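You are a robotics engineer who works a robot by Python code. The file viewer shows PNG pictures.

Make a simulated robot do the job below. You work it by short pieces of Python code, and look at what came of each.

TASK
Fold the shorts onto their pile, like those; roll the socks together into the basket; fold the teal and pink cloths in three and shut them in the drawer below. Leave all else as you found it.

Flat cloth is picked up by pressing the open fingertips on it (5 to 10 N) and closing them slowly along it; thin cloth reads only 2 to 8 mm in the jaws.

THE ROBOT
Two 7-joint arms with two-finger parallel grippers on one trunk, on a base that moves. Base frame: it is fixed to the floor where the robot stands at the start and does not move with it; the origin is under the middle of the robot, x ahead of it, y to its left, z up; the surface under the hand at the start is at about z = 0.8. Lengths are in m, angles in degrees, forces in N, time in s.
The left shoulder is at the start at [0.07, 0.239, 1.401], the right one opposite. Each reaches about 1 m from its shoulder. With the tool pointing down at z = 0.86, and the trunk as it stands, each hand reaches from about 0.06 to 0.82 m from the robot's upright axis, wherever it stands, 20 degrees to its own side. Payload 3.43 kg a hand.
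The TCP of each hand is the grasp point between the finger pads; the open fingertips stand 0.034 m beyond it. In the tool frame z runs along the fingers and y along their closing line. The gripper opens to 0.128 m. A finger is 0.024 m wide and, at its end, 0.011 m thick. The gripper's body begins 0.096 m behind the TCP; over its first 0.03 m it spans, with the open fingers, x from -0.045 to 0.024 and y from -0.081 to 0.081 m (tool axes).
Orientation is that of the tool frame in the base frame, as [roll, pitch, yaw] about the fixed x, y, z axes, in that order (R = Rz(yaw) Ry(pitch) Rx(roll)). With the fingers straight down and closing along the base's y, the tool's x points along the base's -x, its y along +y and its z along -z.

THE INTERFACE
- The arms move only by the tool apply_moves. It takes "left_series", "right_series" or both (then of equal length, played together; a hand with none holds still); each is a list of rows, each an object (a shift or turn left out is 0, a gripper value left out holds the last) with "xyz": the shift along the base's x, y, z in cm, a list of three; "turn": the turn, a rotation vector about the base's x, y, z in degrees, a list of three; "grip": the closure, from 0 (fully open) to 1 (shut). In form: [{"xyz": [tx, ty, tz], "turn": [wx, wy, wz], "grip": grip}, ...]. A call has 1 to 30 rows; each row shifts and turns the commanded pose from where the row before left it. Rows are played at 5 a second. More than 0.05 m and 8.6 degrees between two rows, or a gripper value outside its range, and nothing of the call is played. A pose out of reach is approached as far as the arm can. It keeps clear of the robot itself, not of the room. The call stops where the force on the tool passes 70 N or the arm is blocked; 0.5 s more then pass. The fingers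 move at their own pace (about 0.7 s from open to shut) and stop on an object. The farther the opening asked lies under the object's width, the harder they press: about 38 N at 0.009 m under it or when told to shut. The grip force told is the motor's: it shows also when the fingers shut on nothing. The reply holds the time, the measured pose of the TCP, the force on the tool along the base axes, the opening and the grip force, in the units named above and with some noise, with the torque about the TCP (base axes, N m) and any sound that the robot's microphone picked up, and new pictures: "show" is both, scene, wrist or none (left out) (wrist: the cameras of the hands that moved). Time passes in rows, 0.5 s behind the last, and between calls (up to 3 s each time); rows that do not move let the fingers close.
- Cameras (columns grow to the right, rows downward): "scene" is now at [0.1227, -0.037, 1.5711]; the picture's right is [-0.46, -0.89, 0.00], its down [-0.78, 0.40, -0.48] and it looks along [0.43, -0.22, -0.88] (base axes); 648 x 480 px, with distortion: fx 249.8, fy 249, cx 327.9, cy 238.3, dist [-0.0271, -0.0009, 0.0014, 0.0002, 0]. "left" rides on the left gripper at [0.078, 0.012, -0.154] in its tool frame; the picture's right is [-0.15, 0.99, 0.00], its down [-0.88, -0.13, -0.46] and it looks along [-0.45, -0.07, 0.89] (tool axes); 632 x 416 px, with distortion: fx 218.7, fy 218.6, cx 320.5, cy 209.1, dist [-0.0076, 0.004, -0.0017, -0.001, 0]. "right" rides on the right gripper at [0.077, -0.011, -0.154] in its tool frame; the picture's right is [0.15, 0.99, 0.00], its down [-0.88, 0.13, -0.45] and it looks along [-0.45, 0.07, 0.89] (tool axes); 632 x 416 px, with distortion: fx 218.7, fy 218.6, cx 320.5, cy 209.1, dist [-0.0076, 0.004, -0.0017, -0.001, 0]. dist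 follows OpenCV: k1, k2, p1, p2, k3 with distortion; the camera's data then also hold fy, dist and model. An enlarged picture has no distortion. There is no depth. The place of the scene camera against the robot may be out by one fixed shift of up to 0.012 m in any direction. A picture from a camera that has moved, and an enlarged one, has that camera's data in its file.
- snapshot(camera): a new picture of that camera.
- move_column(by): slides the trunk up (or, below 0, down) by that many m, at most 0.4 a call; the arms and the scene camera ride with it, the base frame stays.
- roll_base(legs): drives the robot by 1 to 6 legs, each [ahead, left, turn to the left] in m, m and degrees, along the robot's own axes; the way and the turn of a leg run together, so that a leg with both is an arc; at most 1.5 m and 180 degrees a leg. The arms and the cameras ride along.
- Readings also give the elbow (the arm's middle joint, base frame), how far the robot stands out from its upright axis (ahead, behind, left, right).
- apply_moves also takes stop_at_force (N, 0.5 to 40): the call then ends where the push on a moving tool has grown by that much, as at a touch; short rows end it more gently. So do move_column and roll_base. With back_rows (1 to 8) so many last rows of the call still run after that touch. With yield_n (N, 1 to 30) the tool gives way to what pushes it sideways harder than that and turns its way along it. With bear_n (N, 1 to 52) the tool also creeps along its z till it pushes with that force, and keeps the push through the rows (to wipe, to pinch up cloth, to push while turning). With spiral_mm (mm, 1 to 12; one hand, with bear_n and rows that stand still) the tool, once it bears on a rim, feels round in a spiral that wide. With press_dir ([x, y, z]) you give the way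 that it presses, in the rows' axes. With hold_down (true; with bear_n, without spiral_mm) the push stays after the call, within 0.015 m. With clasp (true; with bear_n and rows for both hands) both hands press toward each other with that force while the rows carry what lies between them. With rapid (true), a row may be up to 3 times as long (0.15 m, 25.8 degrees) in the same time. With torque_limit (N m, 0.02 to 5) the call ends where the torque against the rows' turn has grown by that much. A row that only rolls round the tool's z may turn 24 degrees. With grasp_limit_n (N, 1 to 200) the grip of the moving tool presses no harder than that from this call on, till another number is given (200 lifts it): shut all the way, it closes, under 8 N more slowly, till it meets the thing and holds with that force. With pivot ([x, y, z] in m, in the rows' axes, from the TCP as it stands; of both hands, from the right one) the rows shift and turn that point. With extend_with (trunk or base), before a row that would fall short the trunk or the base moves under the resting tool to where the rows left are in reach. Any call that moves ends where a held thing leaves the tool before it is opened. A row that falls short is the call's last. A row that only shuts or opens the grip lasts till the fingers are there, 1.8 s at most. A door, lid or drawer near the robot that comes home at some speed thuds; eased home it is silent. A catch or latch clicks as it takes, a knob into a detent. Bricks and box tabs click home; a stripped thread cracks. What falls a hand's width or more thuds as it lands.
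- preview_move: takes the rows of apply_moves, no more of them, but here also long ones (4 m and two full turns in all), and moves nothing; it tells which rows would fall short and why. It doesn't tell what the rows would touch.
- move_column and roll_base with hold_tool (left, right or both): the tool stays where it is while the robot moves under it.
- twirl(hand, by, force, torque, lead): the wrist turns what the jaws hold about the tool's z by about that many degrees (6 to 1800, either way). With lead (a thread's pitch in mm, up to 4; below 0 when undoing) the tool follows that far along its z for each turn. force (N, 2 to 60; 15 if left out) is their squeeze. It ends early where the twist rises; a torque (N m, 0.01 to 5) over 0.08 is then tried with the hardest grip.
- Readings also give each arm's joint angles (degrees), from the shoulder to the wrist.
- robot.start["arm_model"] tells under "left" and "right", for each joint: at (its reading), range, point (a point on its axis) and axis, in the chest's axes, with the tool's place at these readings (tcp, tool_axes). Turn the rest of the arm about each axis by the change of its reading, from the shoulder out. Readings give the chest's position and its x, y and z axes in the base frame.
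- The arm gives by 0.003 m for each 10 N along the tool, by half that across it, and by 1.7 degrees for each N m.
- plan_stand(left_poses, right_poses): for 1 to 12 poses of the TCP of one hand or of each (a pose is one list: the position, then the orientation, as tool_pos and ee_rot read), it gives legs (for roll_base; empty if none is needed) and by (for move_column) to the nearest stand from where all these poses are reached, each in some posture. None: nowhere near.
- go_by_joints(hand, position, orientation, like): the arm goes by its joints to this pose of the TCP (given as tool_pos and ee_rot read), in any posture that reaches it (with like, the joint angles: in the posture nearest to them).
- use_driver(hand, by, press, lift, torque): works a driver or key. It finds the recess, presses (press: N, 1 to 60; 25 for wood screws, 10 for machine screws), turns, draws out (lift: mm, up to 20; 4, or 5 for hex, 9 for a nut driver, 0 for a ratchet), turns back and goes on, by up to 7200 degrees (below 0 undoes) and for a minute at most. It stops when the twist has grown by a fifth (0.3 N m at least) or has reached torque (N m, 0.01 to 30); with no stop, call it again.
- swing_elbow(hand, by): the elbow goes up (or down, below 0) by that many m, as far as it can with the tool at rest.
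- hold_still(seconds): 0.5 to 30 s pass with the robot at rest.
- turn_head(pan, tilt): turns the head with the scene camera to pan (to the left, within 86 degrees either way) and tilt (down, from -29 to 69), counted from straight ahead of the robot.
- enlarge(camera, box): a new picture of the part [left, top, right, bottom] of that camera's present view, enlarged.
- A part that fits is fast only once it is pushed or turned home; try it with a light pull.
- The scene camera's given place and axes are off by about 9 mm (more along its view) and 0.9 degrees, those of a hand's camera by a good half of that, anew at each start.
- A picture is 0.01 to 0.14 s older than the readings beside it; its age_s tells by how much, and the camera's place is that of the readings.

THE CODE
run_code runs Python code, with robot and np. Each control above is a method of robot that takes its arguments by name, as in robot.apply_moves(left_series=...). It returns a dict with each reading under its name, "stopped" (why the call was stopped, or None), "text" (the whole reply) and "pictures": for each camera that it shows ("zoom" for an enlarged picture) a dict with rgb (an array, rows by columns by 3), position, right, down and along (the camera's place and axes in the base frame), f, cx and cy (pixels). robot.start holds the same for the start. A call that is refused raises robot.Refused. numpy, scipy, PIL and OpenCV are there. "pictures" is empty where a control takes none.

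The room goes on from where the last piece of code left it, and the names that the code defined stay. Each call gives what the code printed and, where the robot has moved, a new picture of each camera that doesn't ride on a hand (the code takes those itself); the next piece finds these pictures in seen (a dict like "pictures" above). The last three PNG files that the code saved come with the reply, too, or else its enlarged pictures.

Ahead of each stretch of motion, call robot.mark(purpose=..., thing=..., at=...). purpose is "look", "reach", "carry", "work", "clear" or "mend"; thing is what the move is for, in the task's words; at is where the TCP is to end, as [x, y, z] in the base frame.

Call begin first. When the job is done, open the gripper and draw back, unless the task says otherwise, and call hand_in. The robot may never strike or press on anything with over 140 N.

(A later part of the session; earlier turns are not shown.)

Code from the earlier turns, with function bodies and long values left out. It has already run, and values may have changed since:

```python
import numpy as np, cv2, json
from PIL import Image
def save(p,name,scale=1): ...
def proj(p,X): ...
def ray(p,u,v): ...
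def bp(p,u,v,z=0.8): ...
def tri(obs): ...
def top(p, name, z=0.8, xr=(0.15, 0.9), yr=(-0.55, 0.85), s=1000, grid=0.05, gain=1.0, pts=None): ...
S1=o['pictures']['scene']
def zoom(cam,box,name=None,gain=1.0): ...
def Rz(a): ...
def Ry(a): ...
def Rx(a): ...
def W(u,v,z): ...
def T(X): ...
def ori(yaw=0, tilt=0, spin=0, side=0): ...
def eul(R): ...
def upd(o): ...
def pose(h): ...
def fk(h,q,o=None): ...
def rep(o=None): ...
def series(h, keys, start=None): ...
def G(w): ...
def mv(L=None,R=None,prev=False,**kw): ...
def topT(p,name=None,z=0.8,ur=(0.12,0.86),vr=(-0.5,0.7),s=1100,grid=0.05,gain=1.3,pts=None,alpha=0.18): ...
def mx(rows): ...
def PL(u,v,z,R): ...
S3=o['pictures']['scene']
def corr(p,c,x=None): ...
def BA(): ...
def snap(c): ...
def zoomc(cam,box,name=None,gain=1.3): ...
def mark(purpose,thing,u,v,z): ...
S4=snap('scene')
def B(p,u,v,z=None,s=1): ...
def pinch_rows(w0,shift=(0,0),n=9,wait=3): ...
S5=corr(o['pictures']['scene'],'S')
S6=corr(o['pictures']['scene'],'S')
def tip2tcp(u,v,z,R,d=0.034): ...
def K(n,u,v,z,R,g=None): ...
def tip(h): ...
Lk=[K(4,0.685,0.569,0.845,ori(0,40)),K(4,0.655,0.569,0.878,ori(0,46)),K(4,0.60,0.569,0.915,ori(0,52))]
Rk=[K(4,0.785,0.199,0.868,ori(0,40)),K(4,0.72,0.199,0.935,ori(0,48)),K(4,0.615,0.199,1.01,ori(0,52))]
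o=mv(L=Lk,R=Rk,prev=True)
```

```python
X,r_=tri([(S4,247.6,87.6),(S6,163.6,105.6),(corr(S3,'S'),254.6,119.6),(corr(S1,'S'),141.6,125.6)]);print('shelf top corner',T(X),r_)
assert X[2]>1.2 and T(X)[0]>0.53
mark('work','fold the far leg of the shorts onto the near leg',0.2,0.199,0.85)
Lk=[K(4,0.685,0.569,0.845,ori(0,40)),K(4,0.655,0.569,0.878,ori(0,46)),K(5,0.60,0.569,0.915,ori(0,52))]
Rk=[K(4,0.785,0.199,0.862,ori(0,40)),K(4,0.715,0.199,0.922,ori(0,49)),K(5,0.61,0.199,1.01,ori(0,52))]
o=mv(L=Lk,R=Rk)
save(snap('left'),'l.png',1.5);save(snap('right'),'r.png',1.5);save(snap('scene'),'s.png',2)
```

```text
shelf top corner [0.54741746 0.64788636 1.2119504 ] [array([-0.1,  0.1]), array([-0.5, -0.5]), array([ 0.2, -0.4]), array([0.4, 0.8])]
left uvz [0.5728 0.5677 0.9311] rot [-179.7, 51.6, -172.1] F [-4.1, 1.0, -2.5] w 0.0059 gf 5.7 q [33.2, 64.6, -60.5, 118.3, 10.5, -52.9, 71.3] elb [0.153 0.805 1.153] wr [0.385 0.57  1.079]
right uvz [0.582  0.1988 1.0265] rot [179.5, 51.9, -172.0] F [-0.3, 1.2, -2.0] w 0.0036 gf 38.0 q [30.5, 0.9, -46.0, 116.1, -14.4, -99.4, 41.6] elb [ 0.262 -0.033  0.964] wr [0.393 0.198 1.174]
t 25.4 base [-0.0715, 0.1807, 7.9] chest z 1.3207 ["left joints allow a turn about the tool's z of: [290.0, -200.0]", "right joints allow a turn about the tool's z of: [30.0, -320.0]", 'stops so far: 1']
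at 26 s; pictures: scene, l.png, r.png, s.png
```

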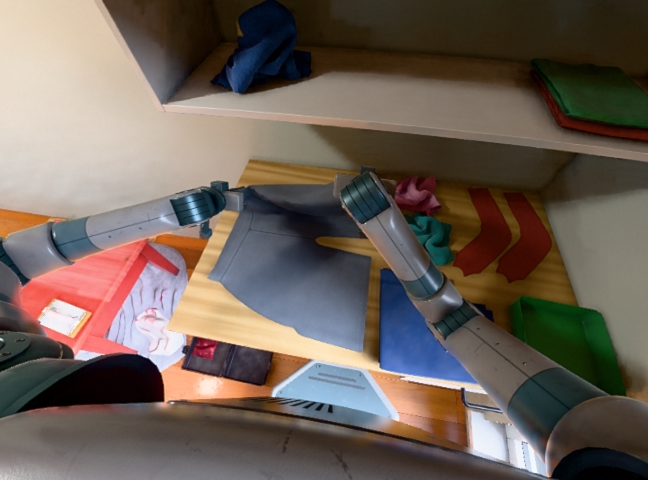

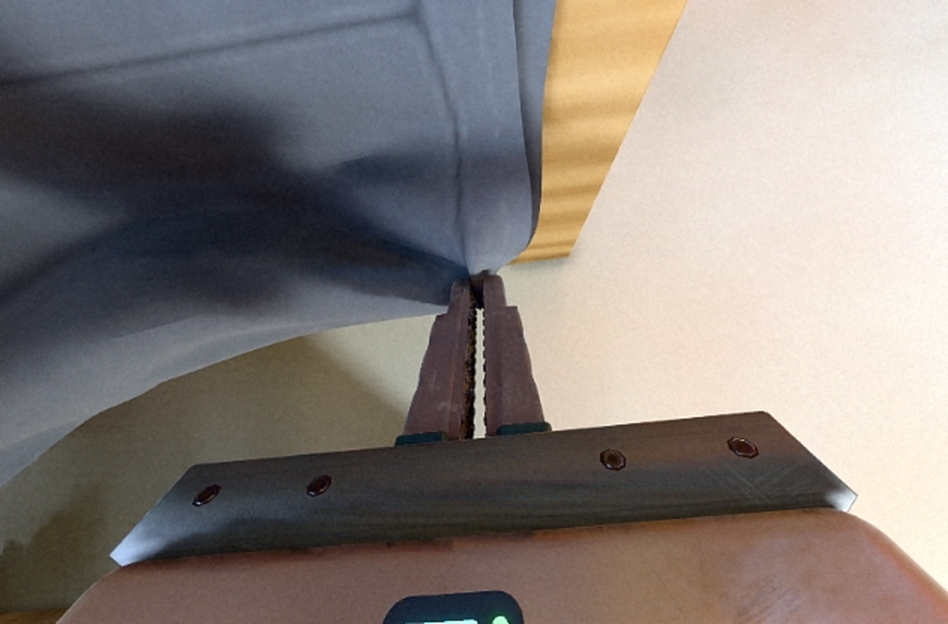

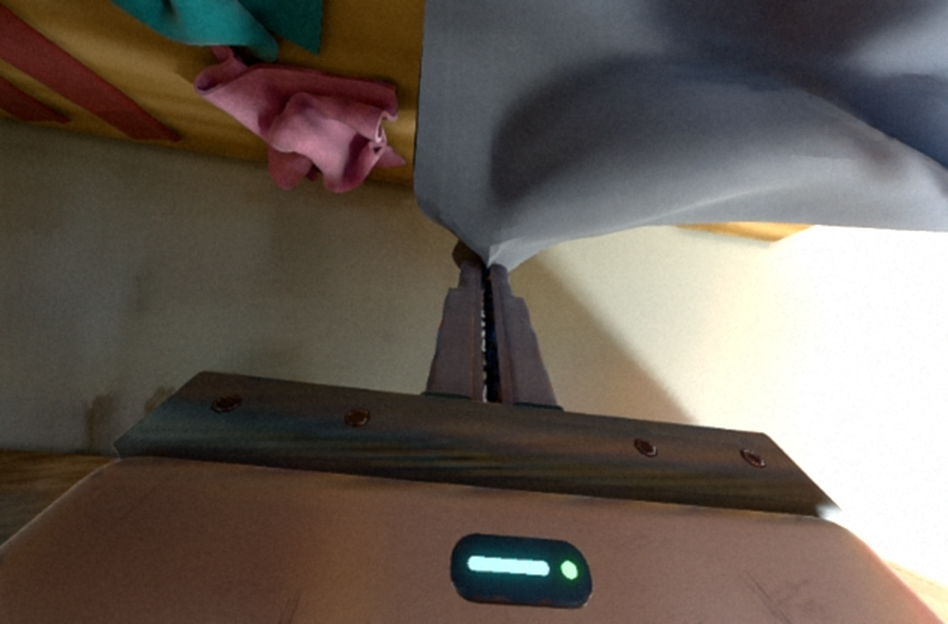

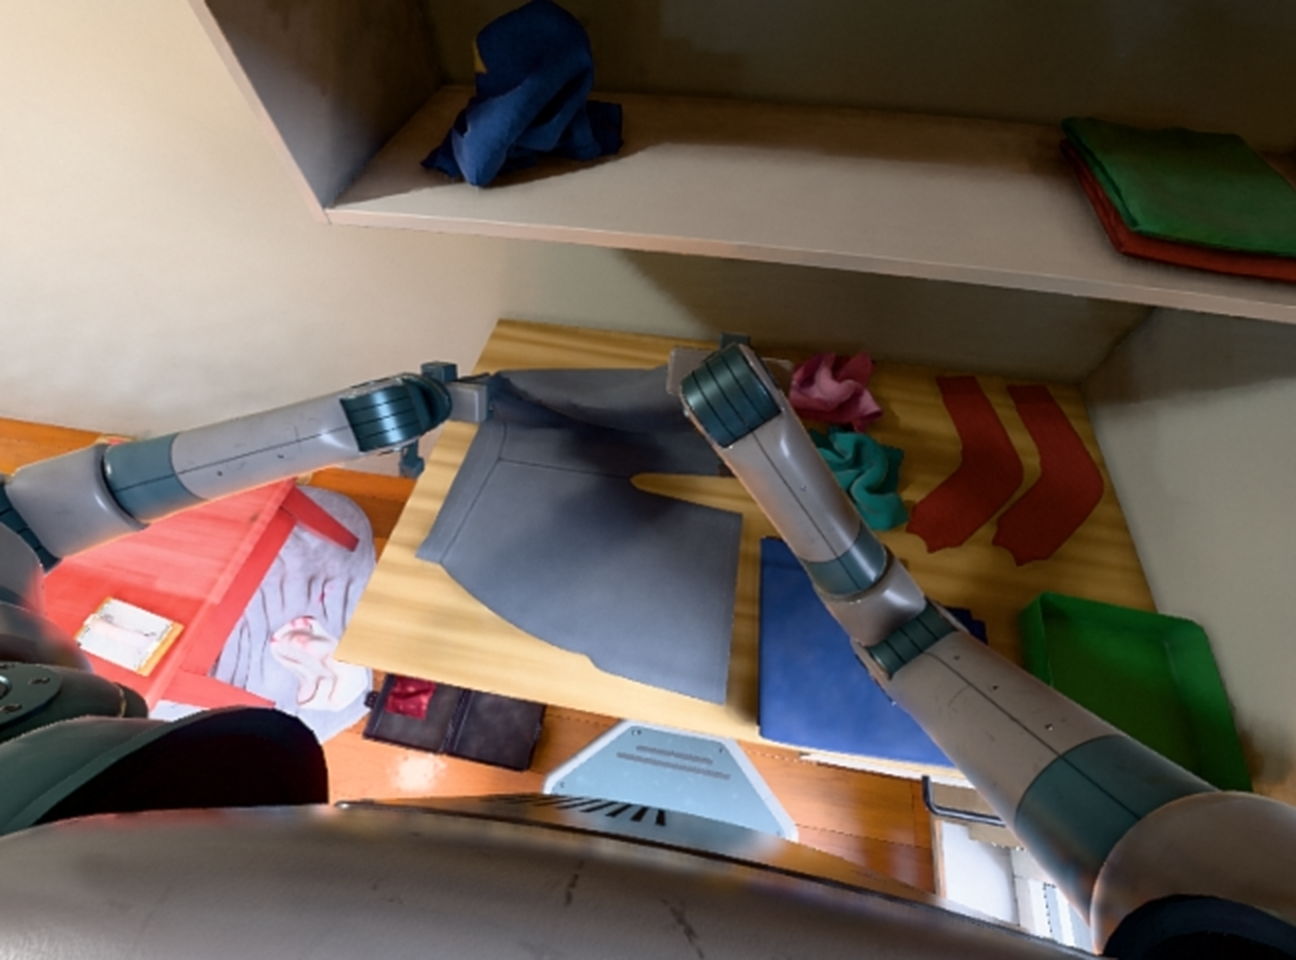

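```python
o=upd(robot.apply_moves(left_series=[{'xyz':[0,0,0.3],'grip':1.0}]));print(o['left_width'],o['left_grip_force'])
o=upd(robot.roll_base(legs=[[-0.19,0,0]]));rep(o)
print(tip('left'),tip('right'))
Lk=[K(4,0.375,0.569,0.89,ori(0,54),1.0),K(4,0.352,0.569,0.855,ori(0,55))]
Rk=[K(4,0.325,0.199,0.965,ori(0,54),1.0),K(4,0.255,0.199,0.88,ori(0,55))]
mv(L=Lk,R=Rk,prev=True)
o=mv(L=Lk,R=Rk)
S=snap('scene');topT(S,'t0.png',z=0.805,ur=(0.12,0.7),vr=(-0.1,0.7),s=1400)
save(snap('left'),'l.png',1.5);save(snap('right'),'r.png',1.5)
```

```text
0.0059 5.9
left uvz [0.384  0.5677 0.9338] rot [-179.7, 51.5, -172.1] F [-3.9, 0.8, -2.1] w 0.0059 gf 5.3 q [33.4, 64.7, -60.4, 118.6, 11.0, -53.1, 71.0] elb [-0.036  0.805  1.154] wr [0.196 0.57  1.082]
right uvz [0.3936 0.1987 1.0254] rot [179.4, 51.8, -172.0] F [-0.4, 0.8, -1.4] w 0.0036 gf 37.8 q [30.5, 1.0, -46.0, 116.0, -14.3, -99.2, 41.6] elb [ 0.073 -0.033  0.963] wr [0.205 0.197 1.173]
t 29.6 base [-0.2611, 0.1532, 7.9] chest z 1.3207 ['stops so far: 1']
[0.4106 0.5675 0.9126] [0.4204 0.1991 1.0044]
{'left_series': (1.15, 0.63), 'right_series': (3.01, 0.58)}
every row is in reach
left uvz [0.3233 0.5685 0.8753] rot [179.9, 54.9, -172.2] F [-4.7, 0.6, -2.4] w 0.0059 gf 5.8 q [19.0, 65.0, -58.8, 119.7, -9.3, -50.2, 83.2] elb [-0.083  0.806  1.13 ] wr [0.127 0.569 1.012]
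right uvz [0.2264 0.1994 0.8996] rot [179.8, 54.8, -172.4] F [-0.1, 1.4, -1.4] w 0.0036 gf 38.4 q [8.8, 8.9, -63.0, 123.6, -36.4, -91.5, 55.2] elb [-0.086 -0.087  0.901] wr [0.03  0.2   1.036]
t 32.3 base [-0.2611, 0.1532, 7.9] chest z 1.3208 ["left joints allow a turn about the tool's z of: [300.0, -210.0]", "right joints allow a turn about the tool's z of: [90.0, -330.0]", 'stops so far: 1']
at 32 s; pictures: scene, t0.png, l.png, r.png
```

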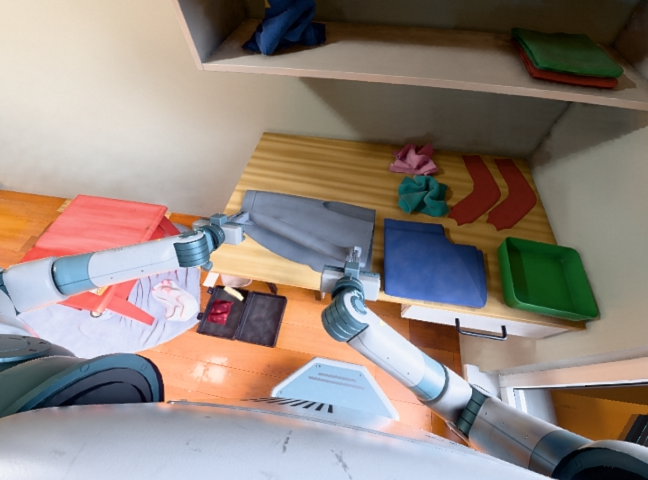

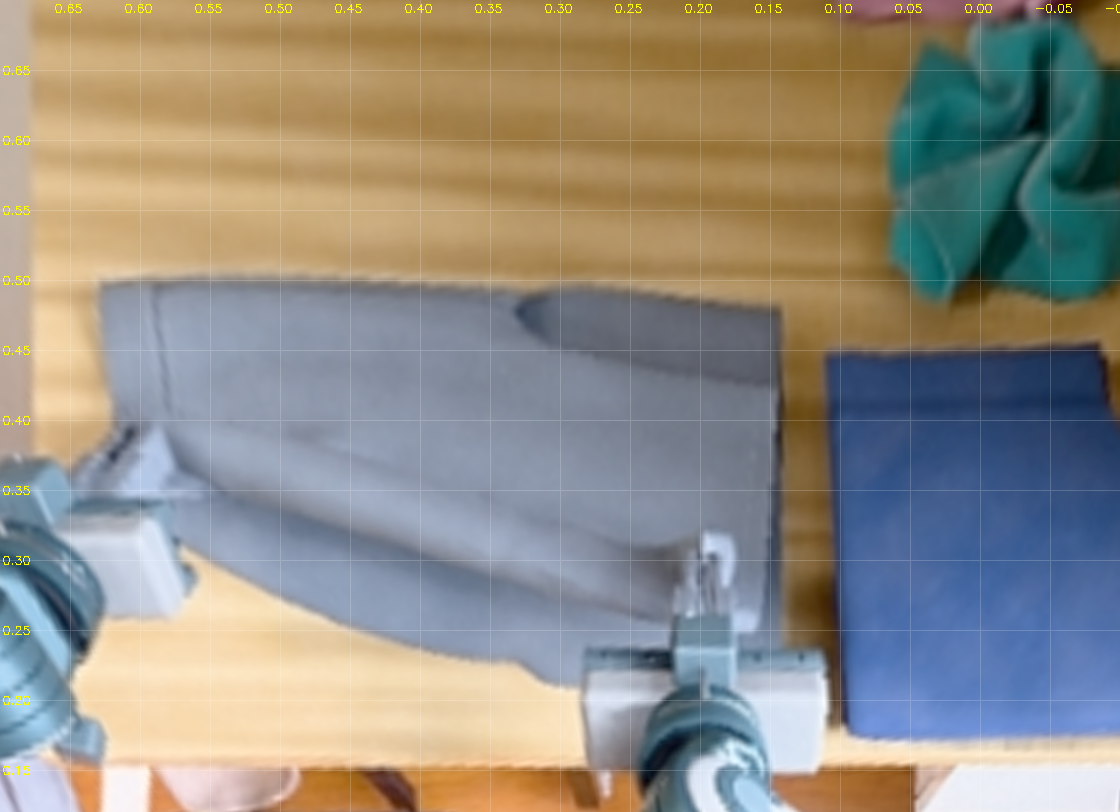

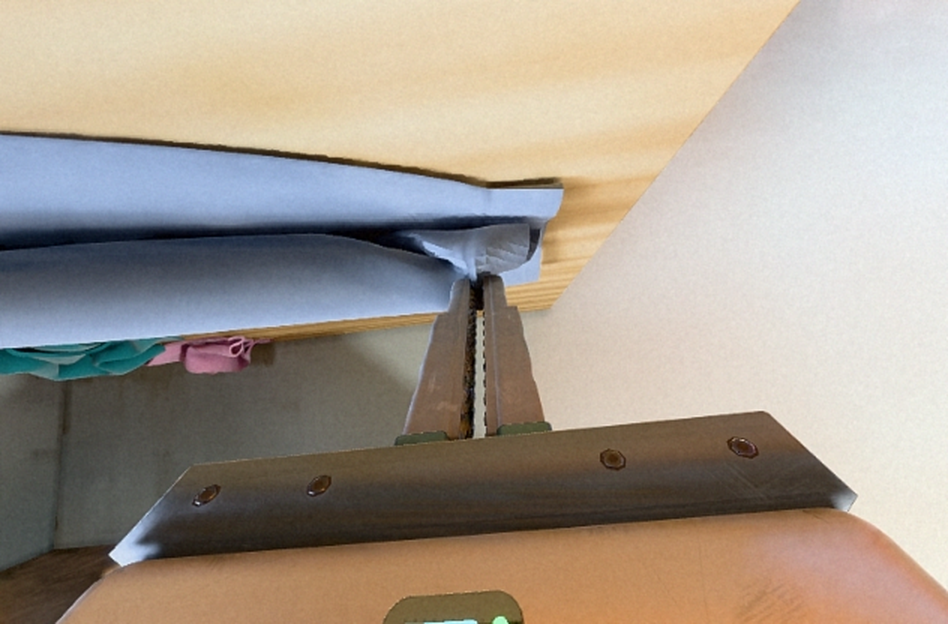

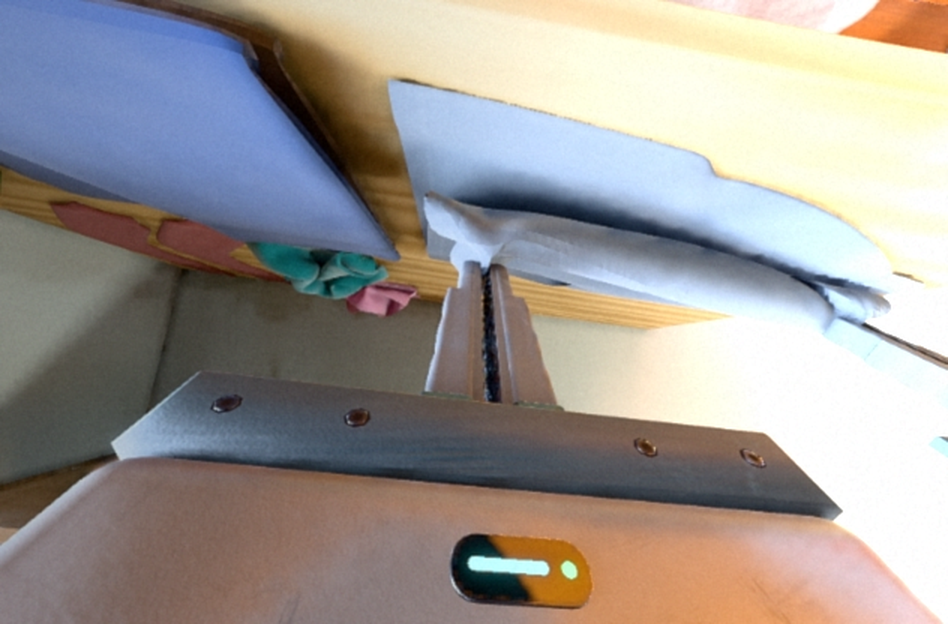

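```python
zoomc('scene',[215,160,395,300],'z1.png',1.0)
zoomc('left',[230,100,410,220],'z2.png',1.0)
zoomc('right',[250,90,450,220],'z3.png',0.8)
```

```text
at 32 s; pictures: z1.png, z2.png, z3.png
```

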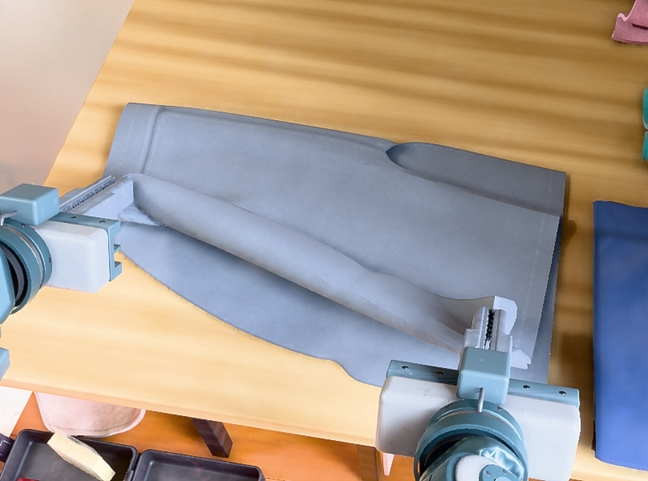

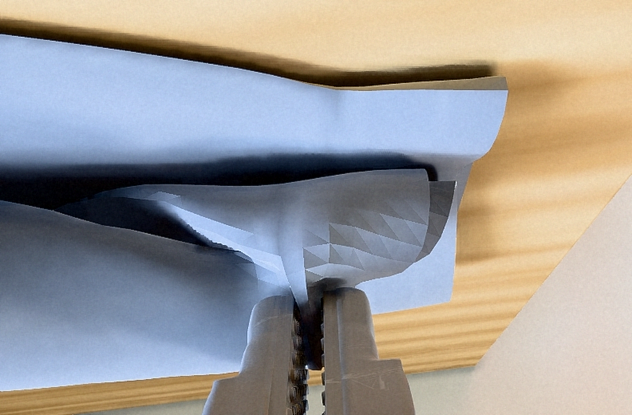

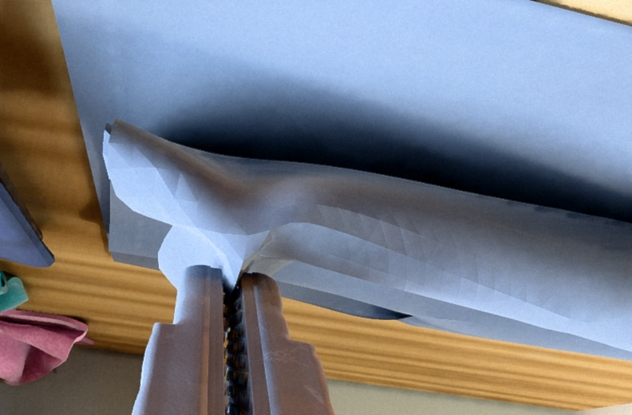

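```python
mark('mend','lay the far leg of the shorts square on the near leg',0.2,0.199,0.84)
Lk=[K(5,0.44,0.571,0.925,ori(0,55),1.0),K(4,0.52,0.571,0.98,ori(0,55)),K(2,0.515,0.571,0.978,ori(0,55)),K(5,0.44,0.571,0.905,ori(0,55)),K(5,0.375,0.571,0.845,ori(0,55))]
Rk=[K(5,0.385,0.197,0.985,ori(0,55),1.0),K(4,0.50,0.197,1.065,ori(0,55)),K(2,0.495,0.197,1.06,ori(0,55)),K(5,0.38,0.197,0.945,ori(0,55)),K(5,0.275,0.197,0.85,ori(0,55))]
mv(L=Lk,R=Rk,prev=True)
o=mv(L=Lk,R=Rk)
S=snap('scene');topT(S,'t0.png',z=0.805,ur=(0.12,0.7),vr=(-0.1,0.7),s=1400,gain=1)
zoomc('scene',[215,160,395,300],'z1.png',1.0)
save(np.hstack([snap('left')['rgb'],snap('right')['rgb']]),'l.png',1.2)
```

```text
{'left_series': (3.19, 0.02), 'right_series': (4.6, 0.05)}
every row is in reach
left uvz [0.3477 0.5711 0.8658] rot [-180.0, 55.0, -172.2] F [-4.8, 0.1, -2.3] w 0.0059 gf 6.5 q [20.3, 62.6, -57.8, 115.1, -7.4, -47.7, 80.6] elb [-0.072  0.797  1.118] wr [0.152 0.572 1.002]
right uvz [0.2474 0.197  0.87  ] rot [-179.6, 55.2, -171.8] F [0.5, 2.1, -0.8] w 0.0036 gf 37.8 q [8.6, 9.6, -61.1, 118.1, -35.8, -85.5, 57.3] elb [-0.086 -0.093  0.902] wr [0.051 0.199 1.006]
t 37.1 base [-0.2611, 0.1532, 7.9] chest z 1.3211 ["left joints allow a turn about the tool's z of: [300.0, -210.0]", "right joints allow a turn about the tool's z of: [90.0, -330.0]", 'stops so far: 1']
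at 37 s; pictures: scene, t0.png, z1.png, l.png
```

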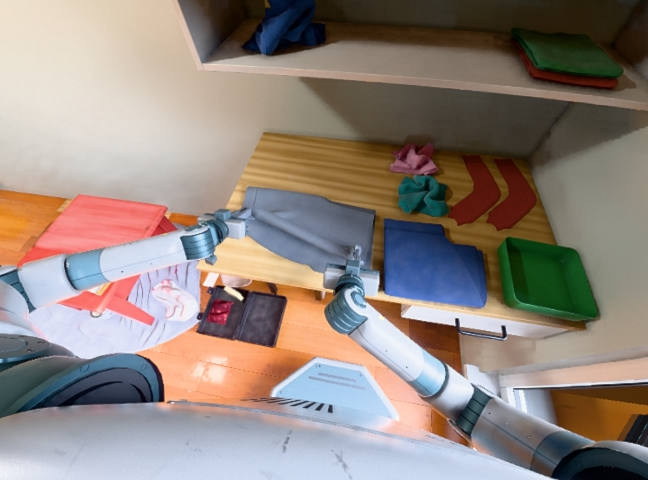

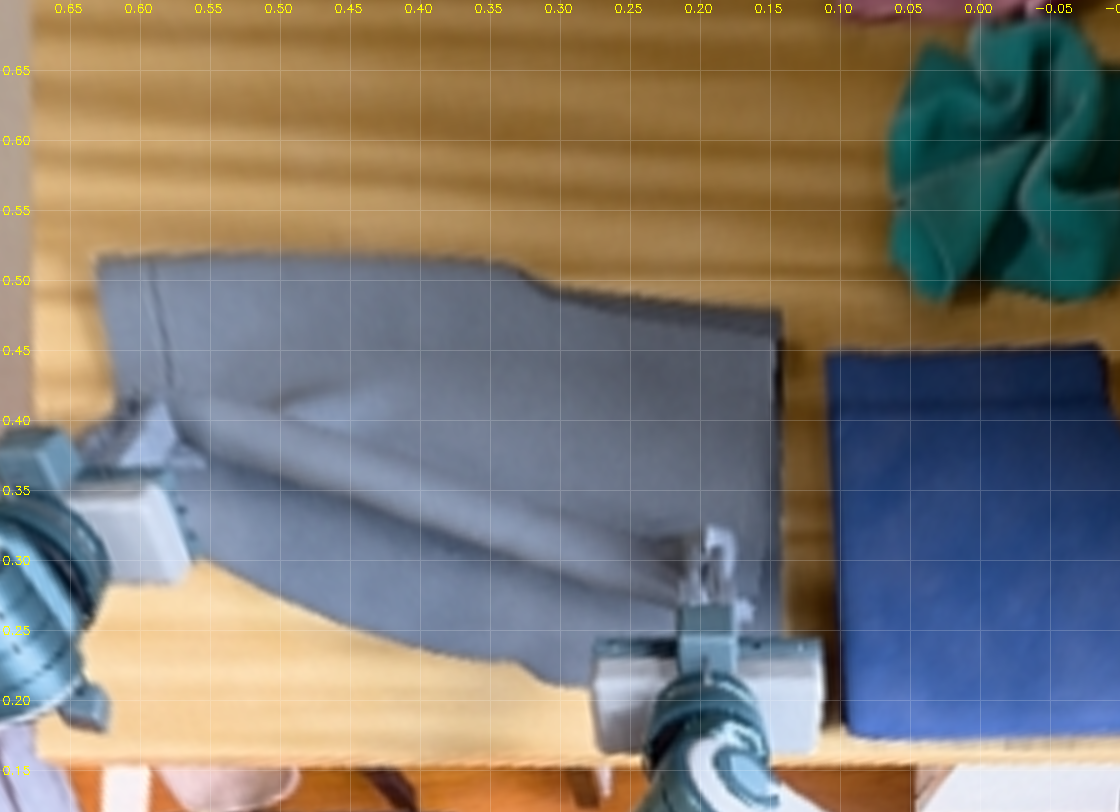

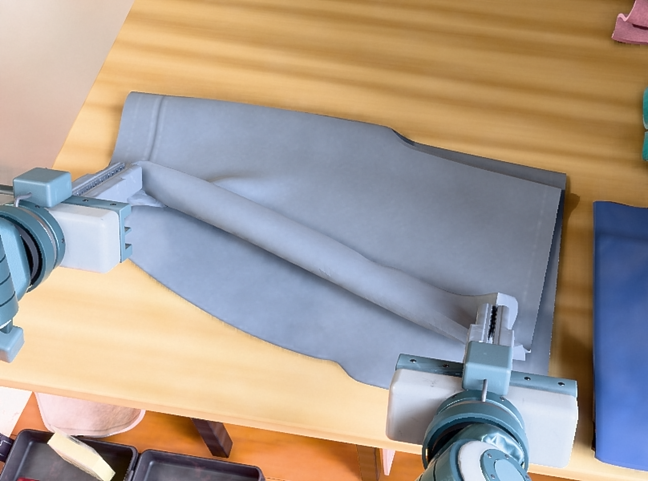

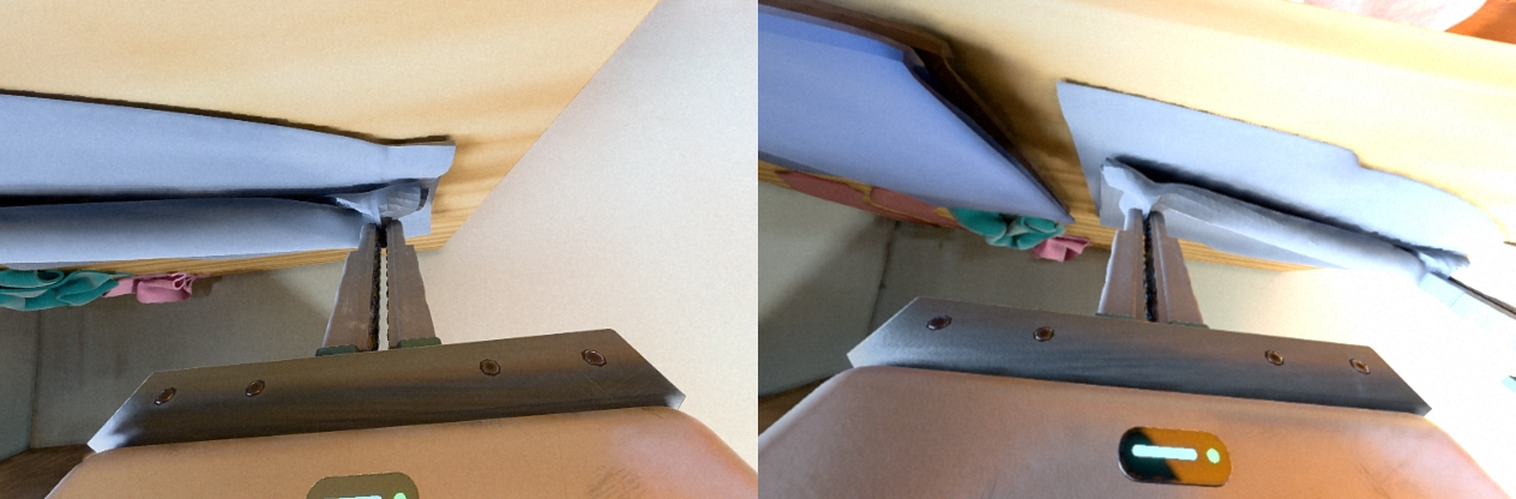

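```python
mark('work','fold the far leg of the shorts onto the near leg',0.2,0.197,0.835)
Lk=[K(6,0.332,0.573,0.824,ori(0,65),1.0)]
Rk=[K(6,0.226,0.194,0.822,ori(0,70),1.0)]
mv(L=Lk,R=Rk,prev=True)
o=mv(L=Lk,R=Rk)
S=snap('scene');topT(S,'t0.png',z=0.805,ur=(0.12,0.7),vr=(-0.1,0.7),s=1400,gain=1)
zoomc('scene',[215,160,395,300],'z1.png',1.0)
save(np.hstack([snap('left')['rgb'],snap('right')['rgb']]),'l.png',1.2)
```

```text
{'left_series': (0.9, 1.67), 'right_series': (1.08, 2.47)}
every row is in reach
left uvz [0.3004 0.572  0.8382] rot [-179.5, 65.2, -171.5] F [-4.5, -0.4, -2.3] w 0.0059 gf 7.3 q [5.6, 60.9, -53.3, 113.9, -36.6, -46.0, 98.7] elb [-0.124  0.791  1.091] wr [0.084 0.573 0.938]
right uvz [0.1949 0.1944 0.8351] rot [179.6, 70.5, -172.2] F [2.0, 4.5, 2.8] w 0.0034 gf 38.2 q [0.7, 13.8, -68.6, 111.1, -61.2, -73.9, 75.0] elb [-0.149 -0.122  0.898] wr [-0.031  0.194  0.915]
t 39.0 base [-0.261, 0.1532, 7.9] chest z 1.3201 ["left joints allow a turn about the tool's z of: [310.0, -220.0]", "right joints allow a turn about the tool's z of: [110.0, -280.0]", 'stops so far: 1']
at 39 s; pictures: scene, t0.png, z1.png, l.png
```

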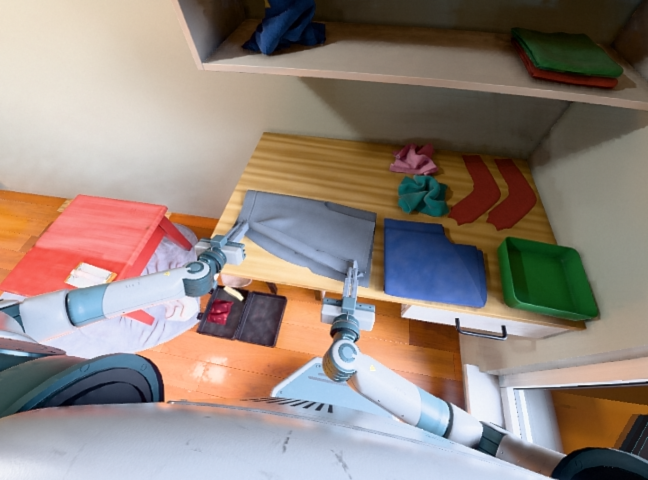

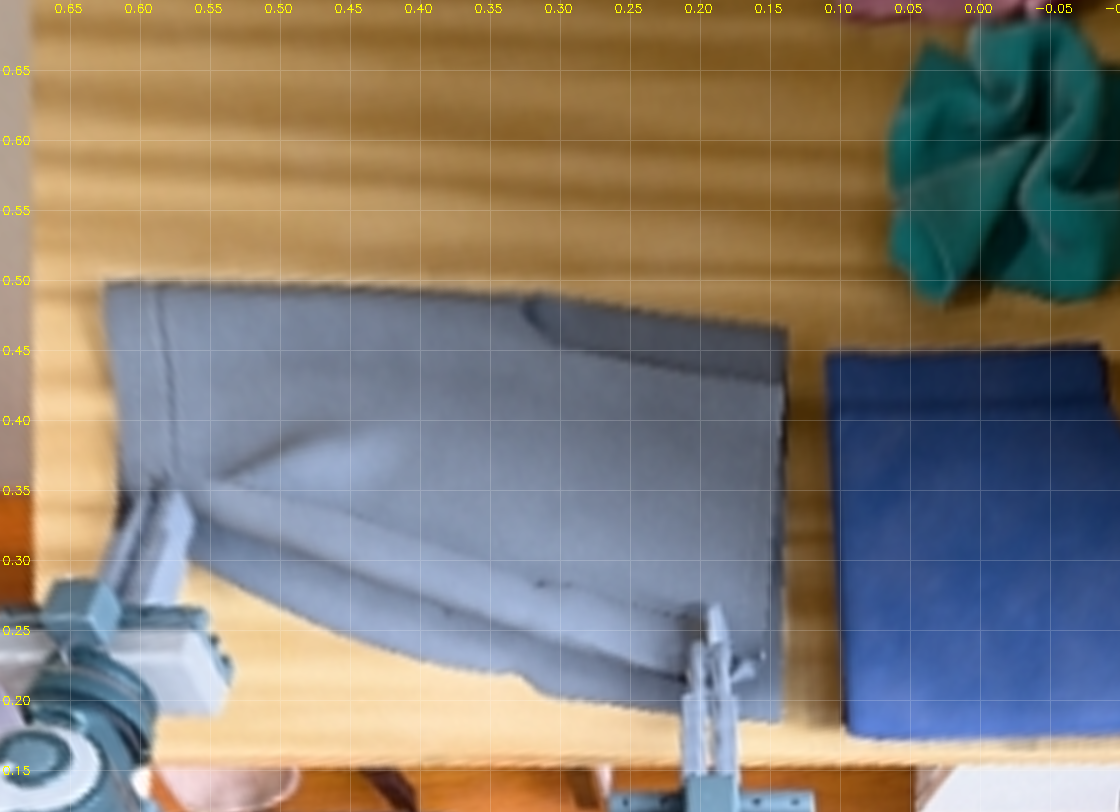

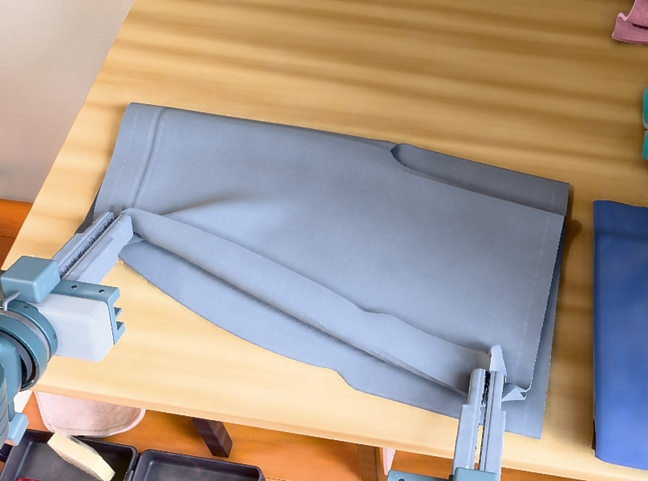

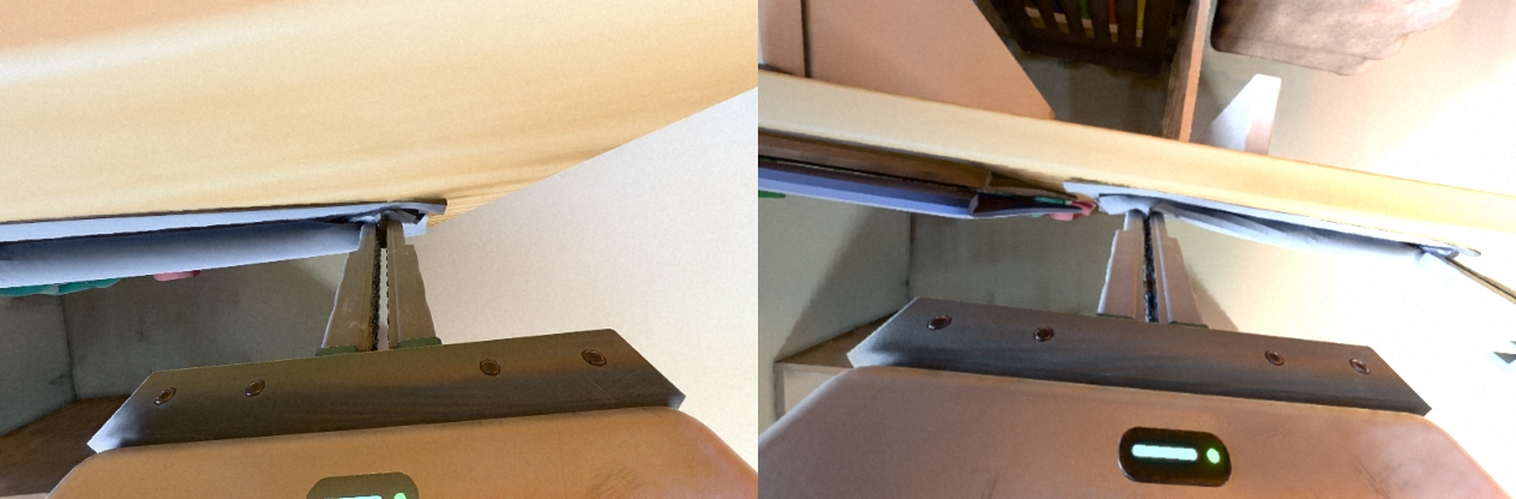

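```python
mark('clear','the shorts',0.2,0.197,0.9)
Lk=[K(3,0.335,0.575,0.828,ori(0,65),G(0.035)),K(3,0.305,0.58,0.845,ori(0,60),G(0.045)),K(4,0.29,0.60,0.90,ori(0,45))]
Rk=[K(3,0.228,0.192,0.828,ori(0,70),G(0.035)),K(3,0.205,0.187,0.845,ori(0,62),G(0.045)),K(4,0.215,0.17,0.90,ori(0,45))]
o=mv(L=Lk,R=Rk)
S=snap('scene');topT(S,'t0.png',z=0.805,ur=(0.12,0.7),vr=(-0.1,0.7),s=1400,gain=1)
zoomc('scene',[215,160,395,300],'z1.png',1.0)
save(np.hstack([snap('left')['rgb'],snap('right')['rgb']]),'l.png',1.2)
```

```text
left uvz [0.2669 0.6007 0.9226] rot [-180.0, 45.0, -172.1] F [-3.5, 0.8, -2.5] w 0.0451 gf 0.1 q [18.8, 77.1, -55.6, 130.4, 9.2, -52.5, 76.9] elb [-0.109  0.842  1.21 ] wr [0.097 0.602 1.091]
right uvz [0.1905 0.1689 0.9228] rot [-179.6, 44.5, -171.9] F [-0.2, 0.8, -1.4] w 0.0454 gf 0.0 q [6.1, 7.2, -56.8, 134.0, -28.9, -103.6, 44.6] elb [-0.103 -0.076  0.897] wr [0.022 0.171 1.092]
t 42.5 base [-0.2611, 0.1532, 7.9] chest z 1.3205 ["left joints allow a turn about the tool's z of: [260.0, -210.0]", "right joints allow a turn about the tool's z of: [60.0, -250.0]", 'stops so far: 1']
at 42 s; pictures: scene, t0.png, z1.png, l.png
```

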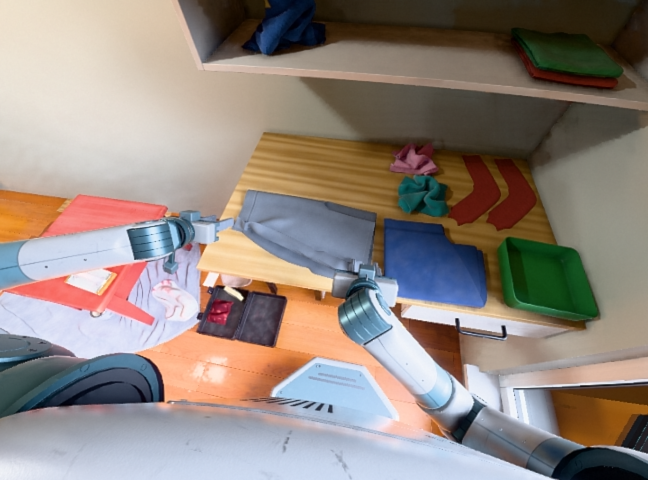

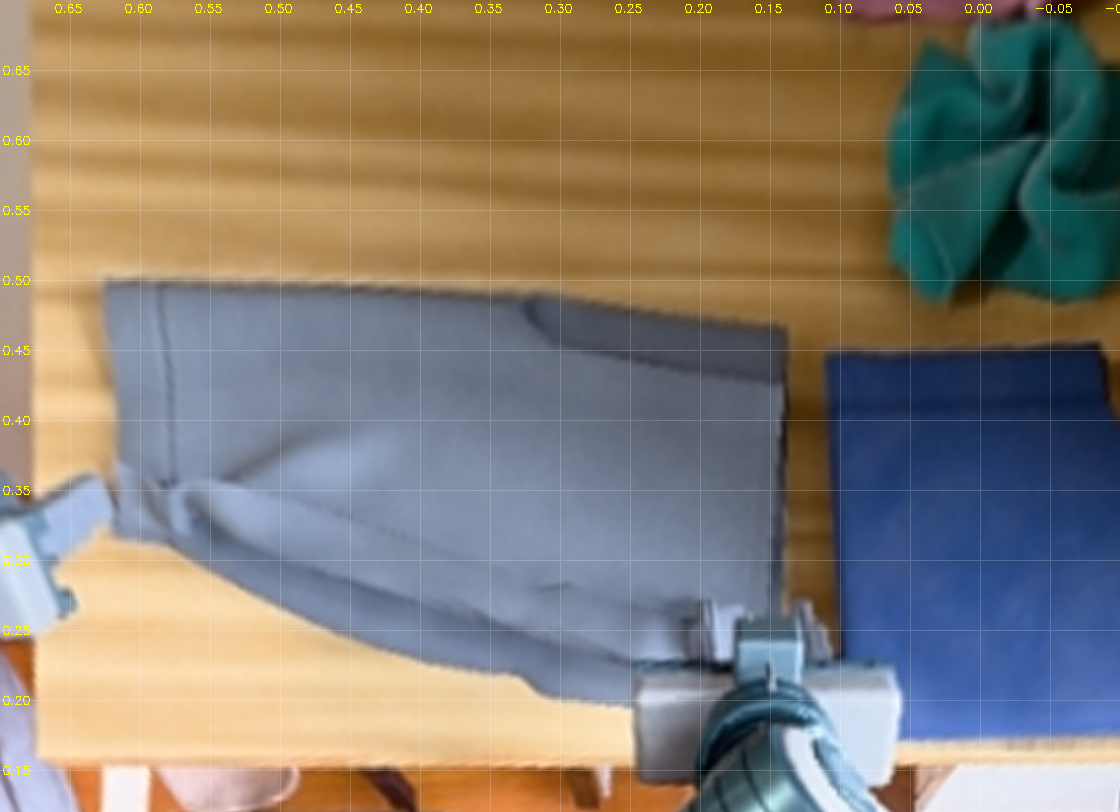

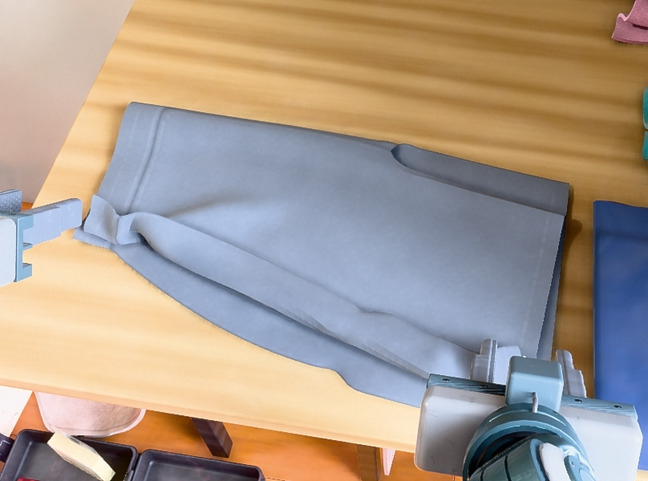

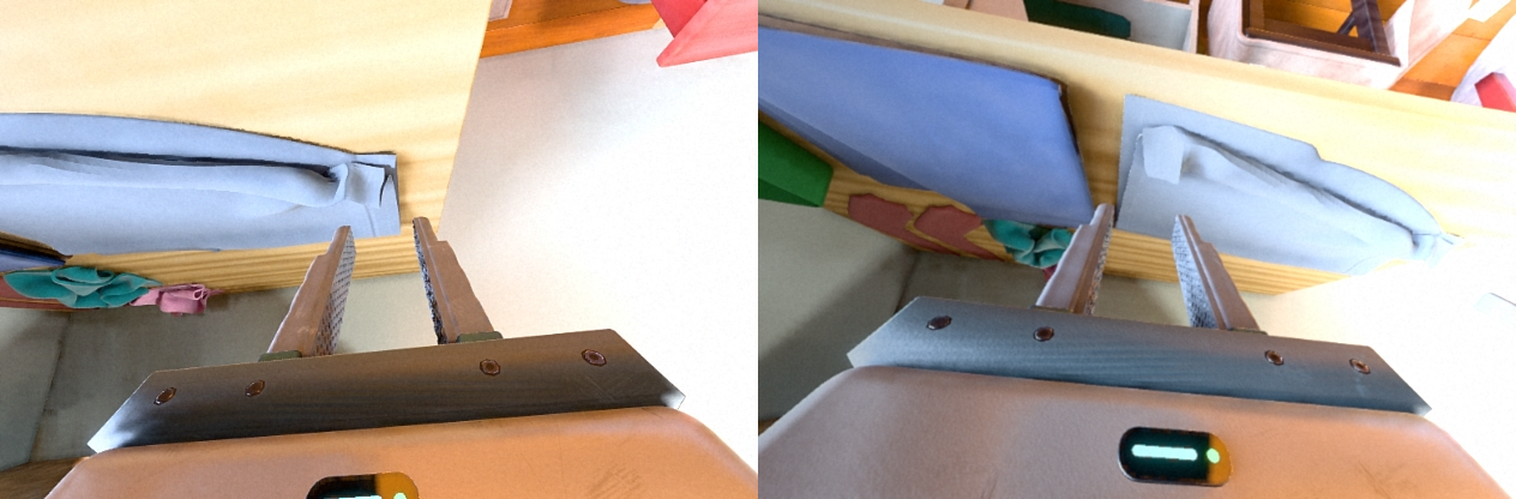

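```python
ZT=0.801
mark('mend','brush out the turned-back edge of the shorts',0.30,0.24,0.843)
Ro=ori(-17,0)
Lk=[K(10,0.36,0.50,0.86,Ro,G(0.12))]
Rk=[K(10,0.285,0.24,0.86,Ro,G(0.12))]
mv(L=Lk,R=Rk,prev=True)
o=mv(L=Lk,R=Rk)
L6=snap('left');R6=snap('right')
a=topT(L6,None,z=0.812,ur=(0.15,0.5),vr=(0.32,0.67),s=2000,gain=0.9,grid=0.025);b=topT(R6,None,z=0.812,ur=(0.15,0.5),vr=(0.08,0.43),s=2000,gain=0.9,grid=0.025)
Image.fromarray(np.hstack([a,b])).save('t0.png')
save(np.hstack([L6['rgb'],R6['rgb']]),'l.png',1.2)
```

```text
{'left_series': (1.4, 4.79), 'right_series': (1.22, 4.75)}
right hand would fall short: row 5, 6, 7, 8, 9, 10 (row 5: the arm would meet the robot's body; short by 0.009 m and 4.0 degrees; another posture of the arm reaches the last pose; with extend_with the robot looks for a place from which the rows are in reach)
left uvz [0.3128 0.5502 0.9085] rot [177.9, 22.4, 178.3] F [-2.4, 0.4, -1.0] w 0.1204 gf 0.1 q [39.7, 63.3, -59.5, 119.5, 46.9, -71.5, 45.4] elb [-0.014  0.8    1.162] wr [0.22  0.558 1.128]
right uvz [0.2303 0.1991 0.9105] rot [178.1, 25.6, 179.7] F [-0.3, -0.1, 0.3] w 0.1204 gf 0.0 q [10.6, -7.1, -41.8, 122.3, -18.3, -115.2, 39.6] elb [-0.064  0.025  0.911] wr [0.125 0.206 1.125]
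t 44.0 base [-0.2611, 0.1532, 7.9] chest z 1.3205 ["right hand out of reach, approached as far as the arm can: row 5 (row 5: the arm would meet the robot's body; short by 0.009 m and 4.0 degrees)", "left joints allow a turn about the tool's z of: [230.0, -210.0]", "right joints allow a turn about the tool's z of: [0.0, -210.0]", 'stops so far: 1']
at 44 s; pictures: scene, t0.png, l.png
```

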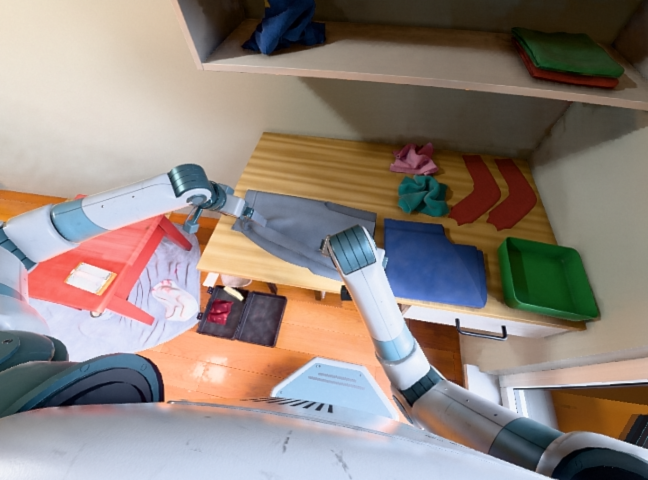

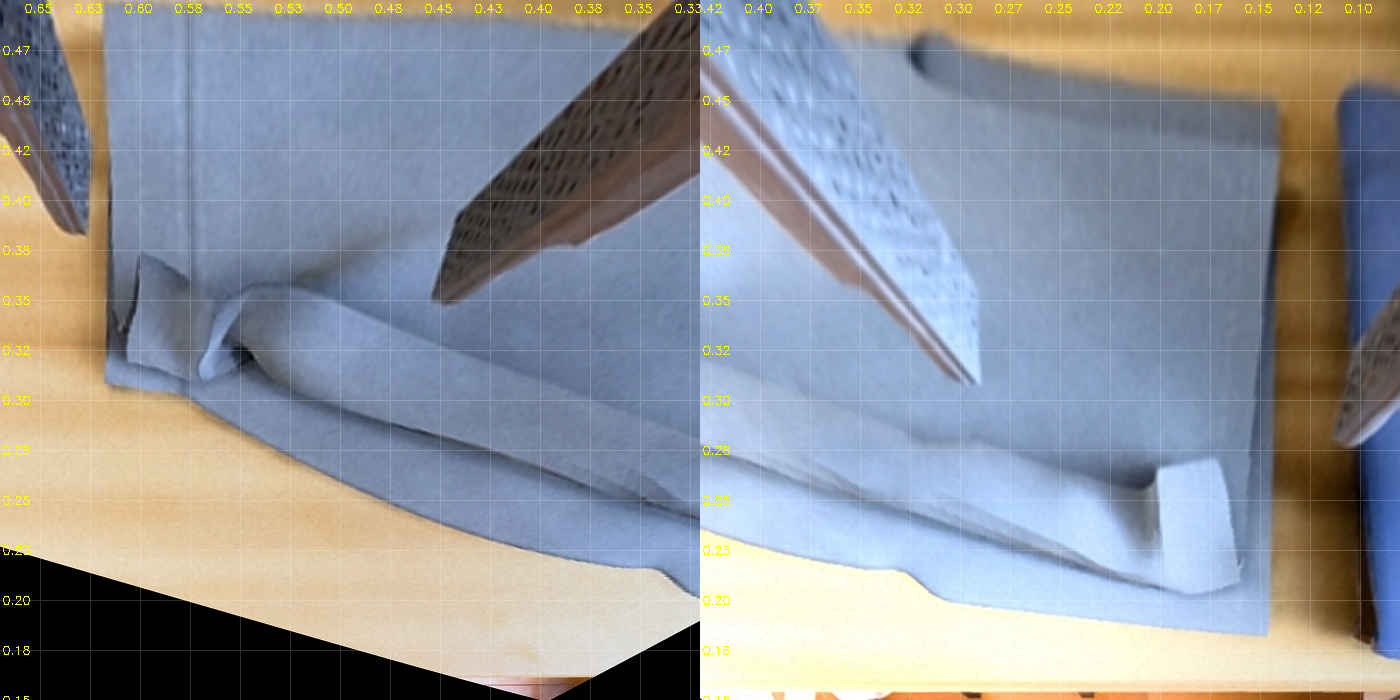

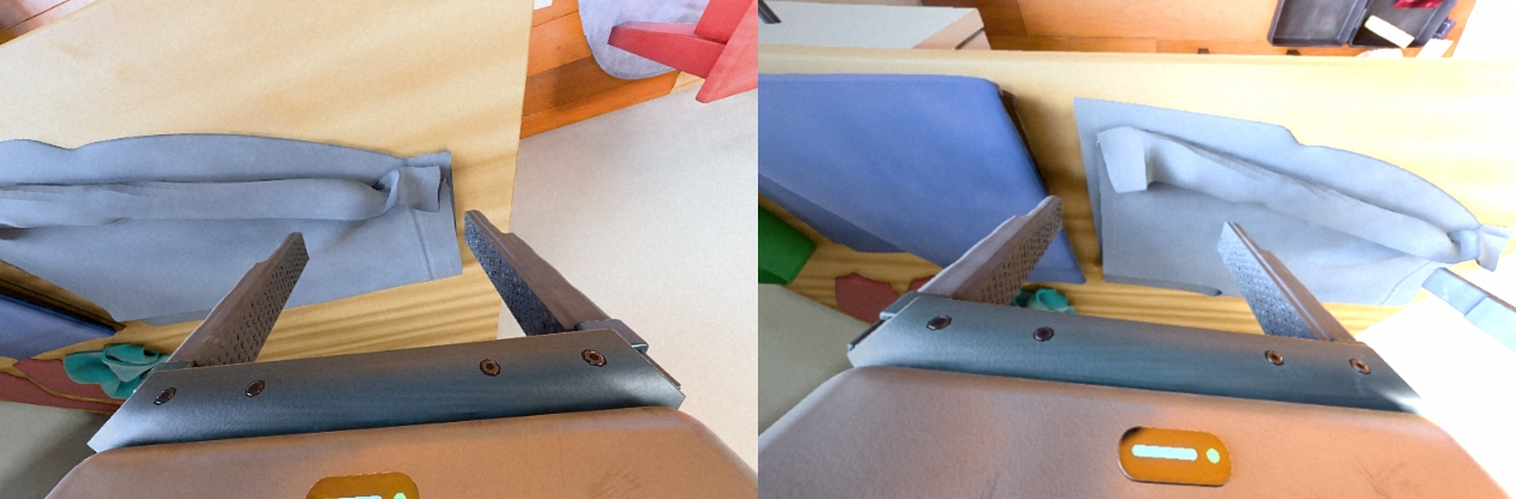

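```python
def mv(L=None,R=None,prev=False,force=False,**kw):
    a={}
    if L: a['left_series']=series('left',L)
    if R: a['right_series']=series('right',R)
    pv=robot.preview_move(**a)
    ok='every row is in reach' in pv['text']
    if prev or not ok:
        print({k:mx(v) for k,v in a.items()},pv['text'])
        if prev: return ok
        if not force: raise RuntimeError('falls short')
    o=upd(robot.apply_moves(**a,**kw));rep(o);return o
o=upd(robot.move_column(by=0.125,hold_tool='both'));rep(o)
Ro=ori(-17,5)
Lk=[K(7,0.368,0.52,0.83,Ro),K(6,0.25,0.556,0.81,Ro)]
Rk=[K(7,0.295,0.245,0.83,Ro),K(6,0.175,0.275,0.81,Ro)]
mv(L=Lk,R=Rk,prev=True)
```

```text
left uvz [0.3134 0.5499 0.9075] rot [177.9, 22.4, 178.4] F [-1.7, 1.4, -0.6] w 0.1204 gf 0.1 q [32.6, 57.3, -65.1, 106.6, 36.7, -58.9, 45.7] elb [-0.015  0.774  1.234] wr [0.22  0.557 1.127]
right uvz [0.2308 0.1989 0.9094] rot [178.1, 25.7, 179.8] F [-0.1, 0.6, -0.7] w 0.1204 gf 0.0 q [3.9, -2.2, -42.1, 109.0, -17.3, -94.5, 45.8] elb [-0.112 -0.011  1.02 ] wr [0.126 0.206 1.123]
t 46.3 base [-0.2611, 0.1532, 7.9] chest z 1.4441 ['stops so far: 1']
{'left_series': (3.27, 2.75), 'right_series': (3.25, 3.26)} every row is in reach
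at 46 s; pictures: scene
```

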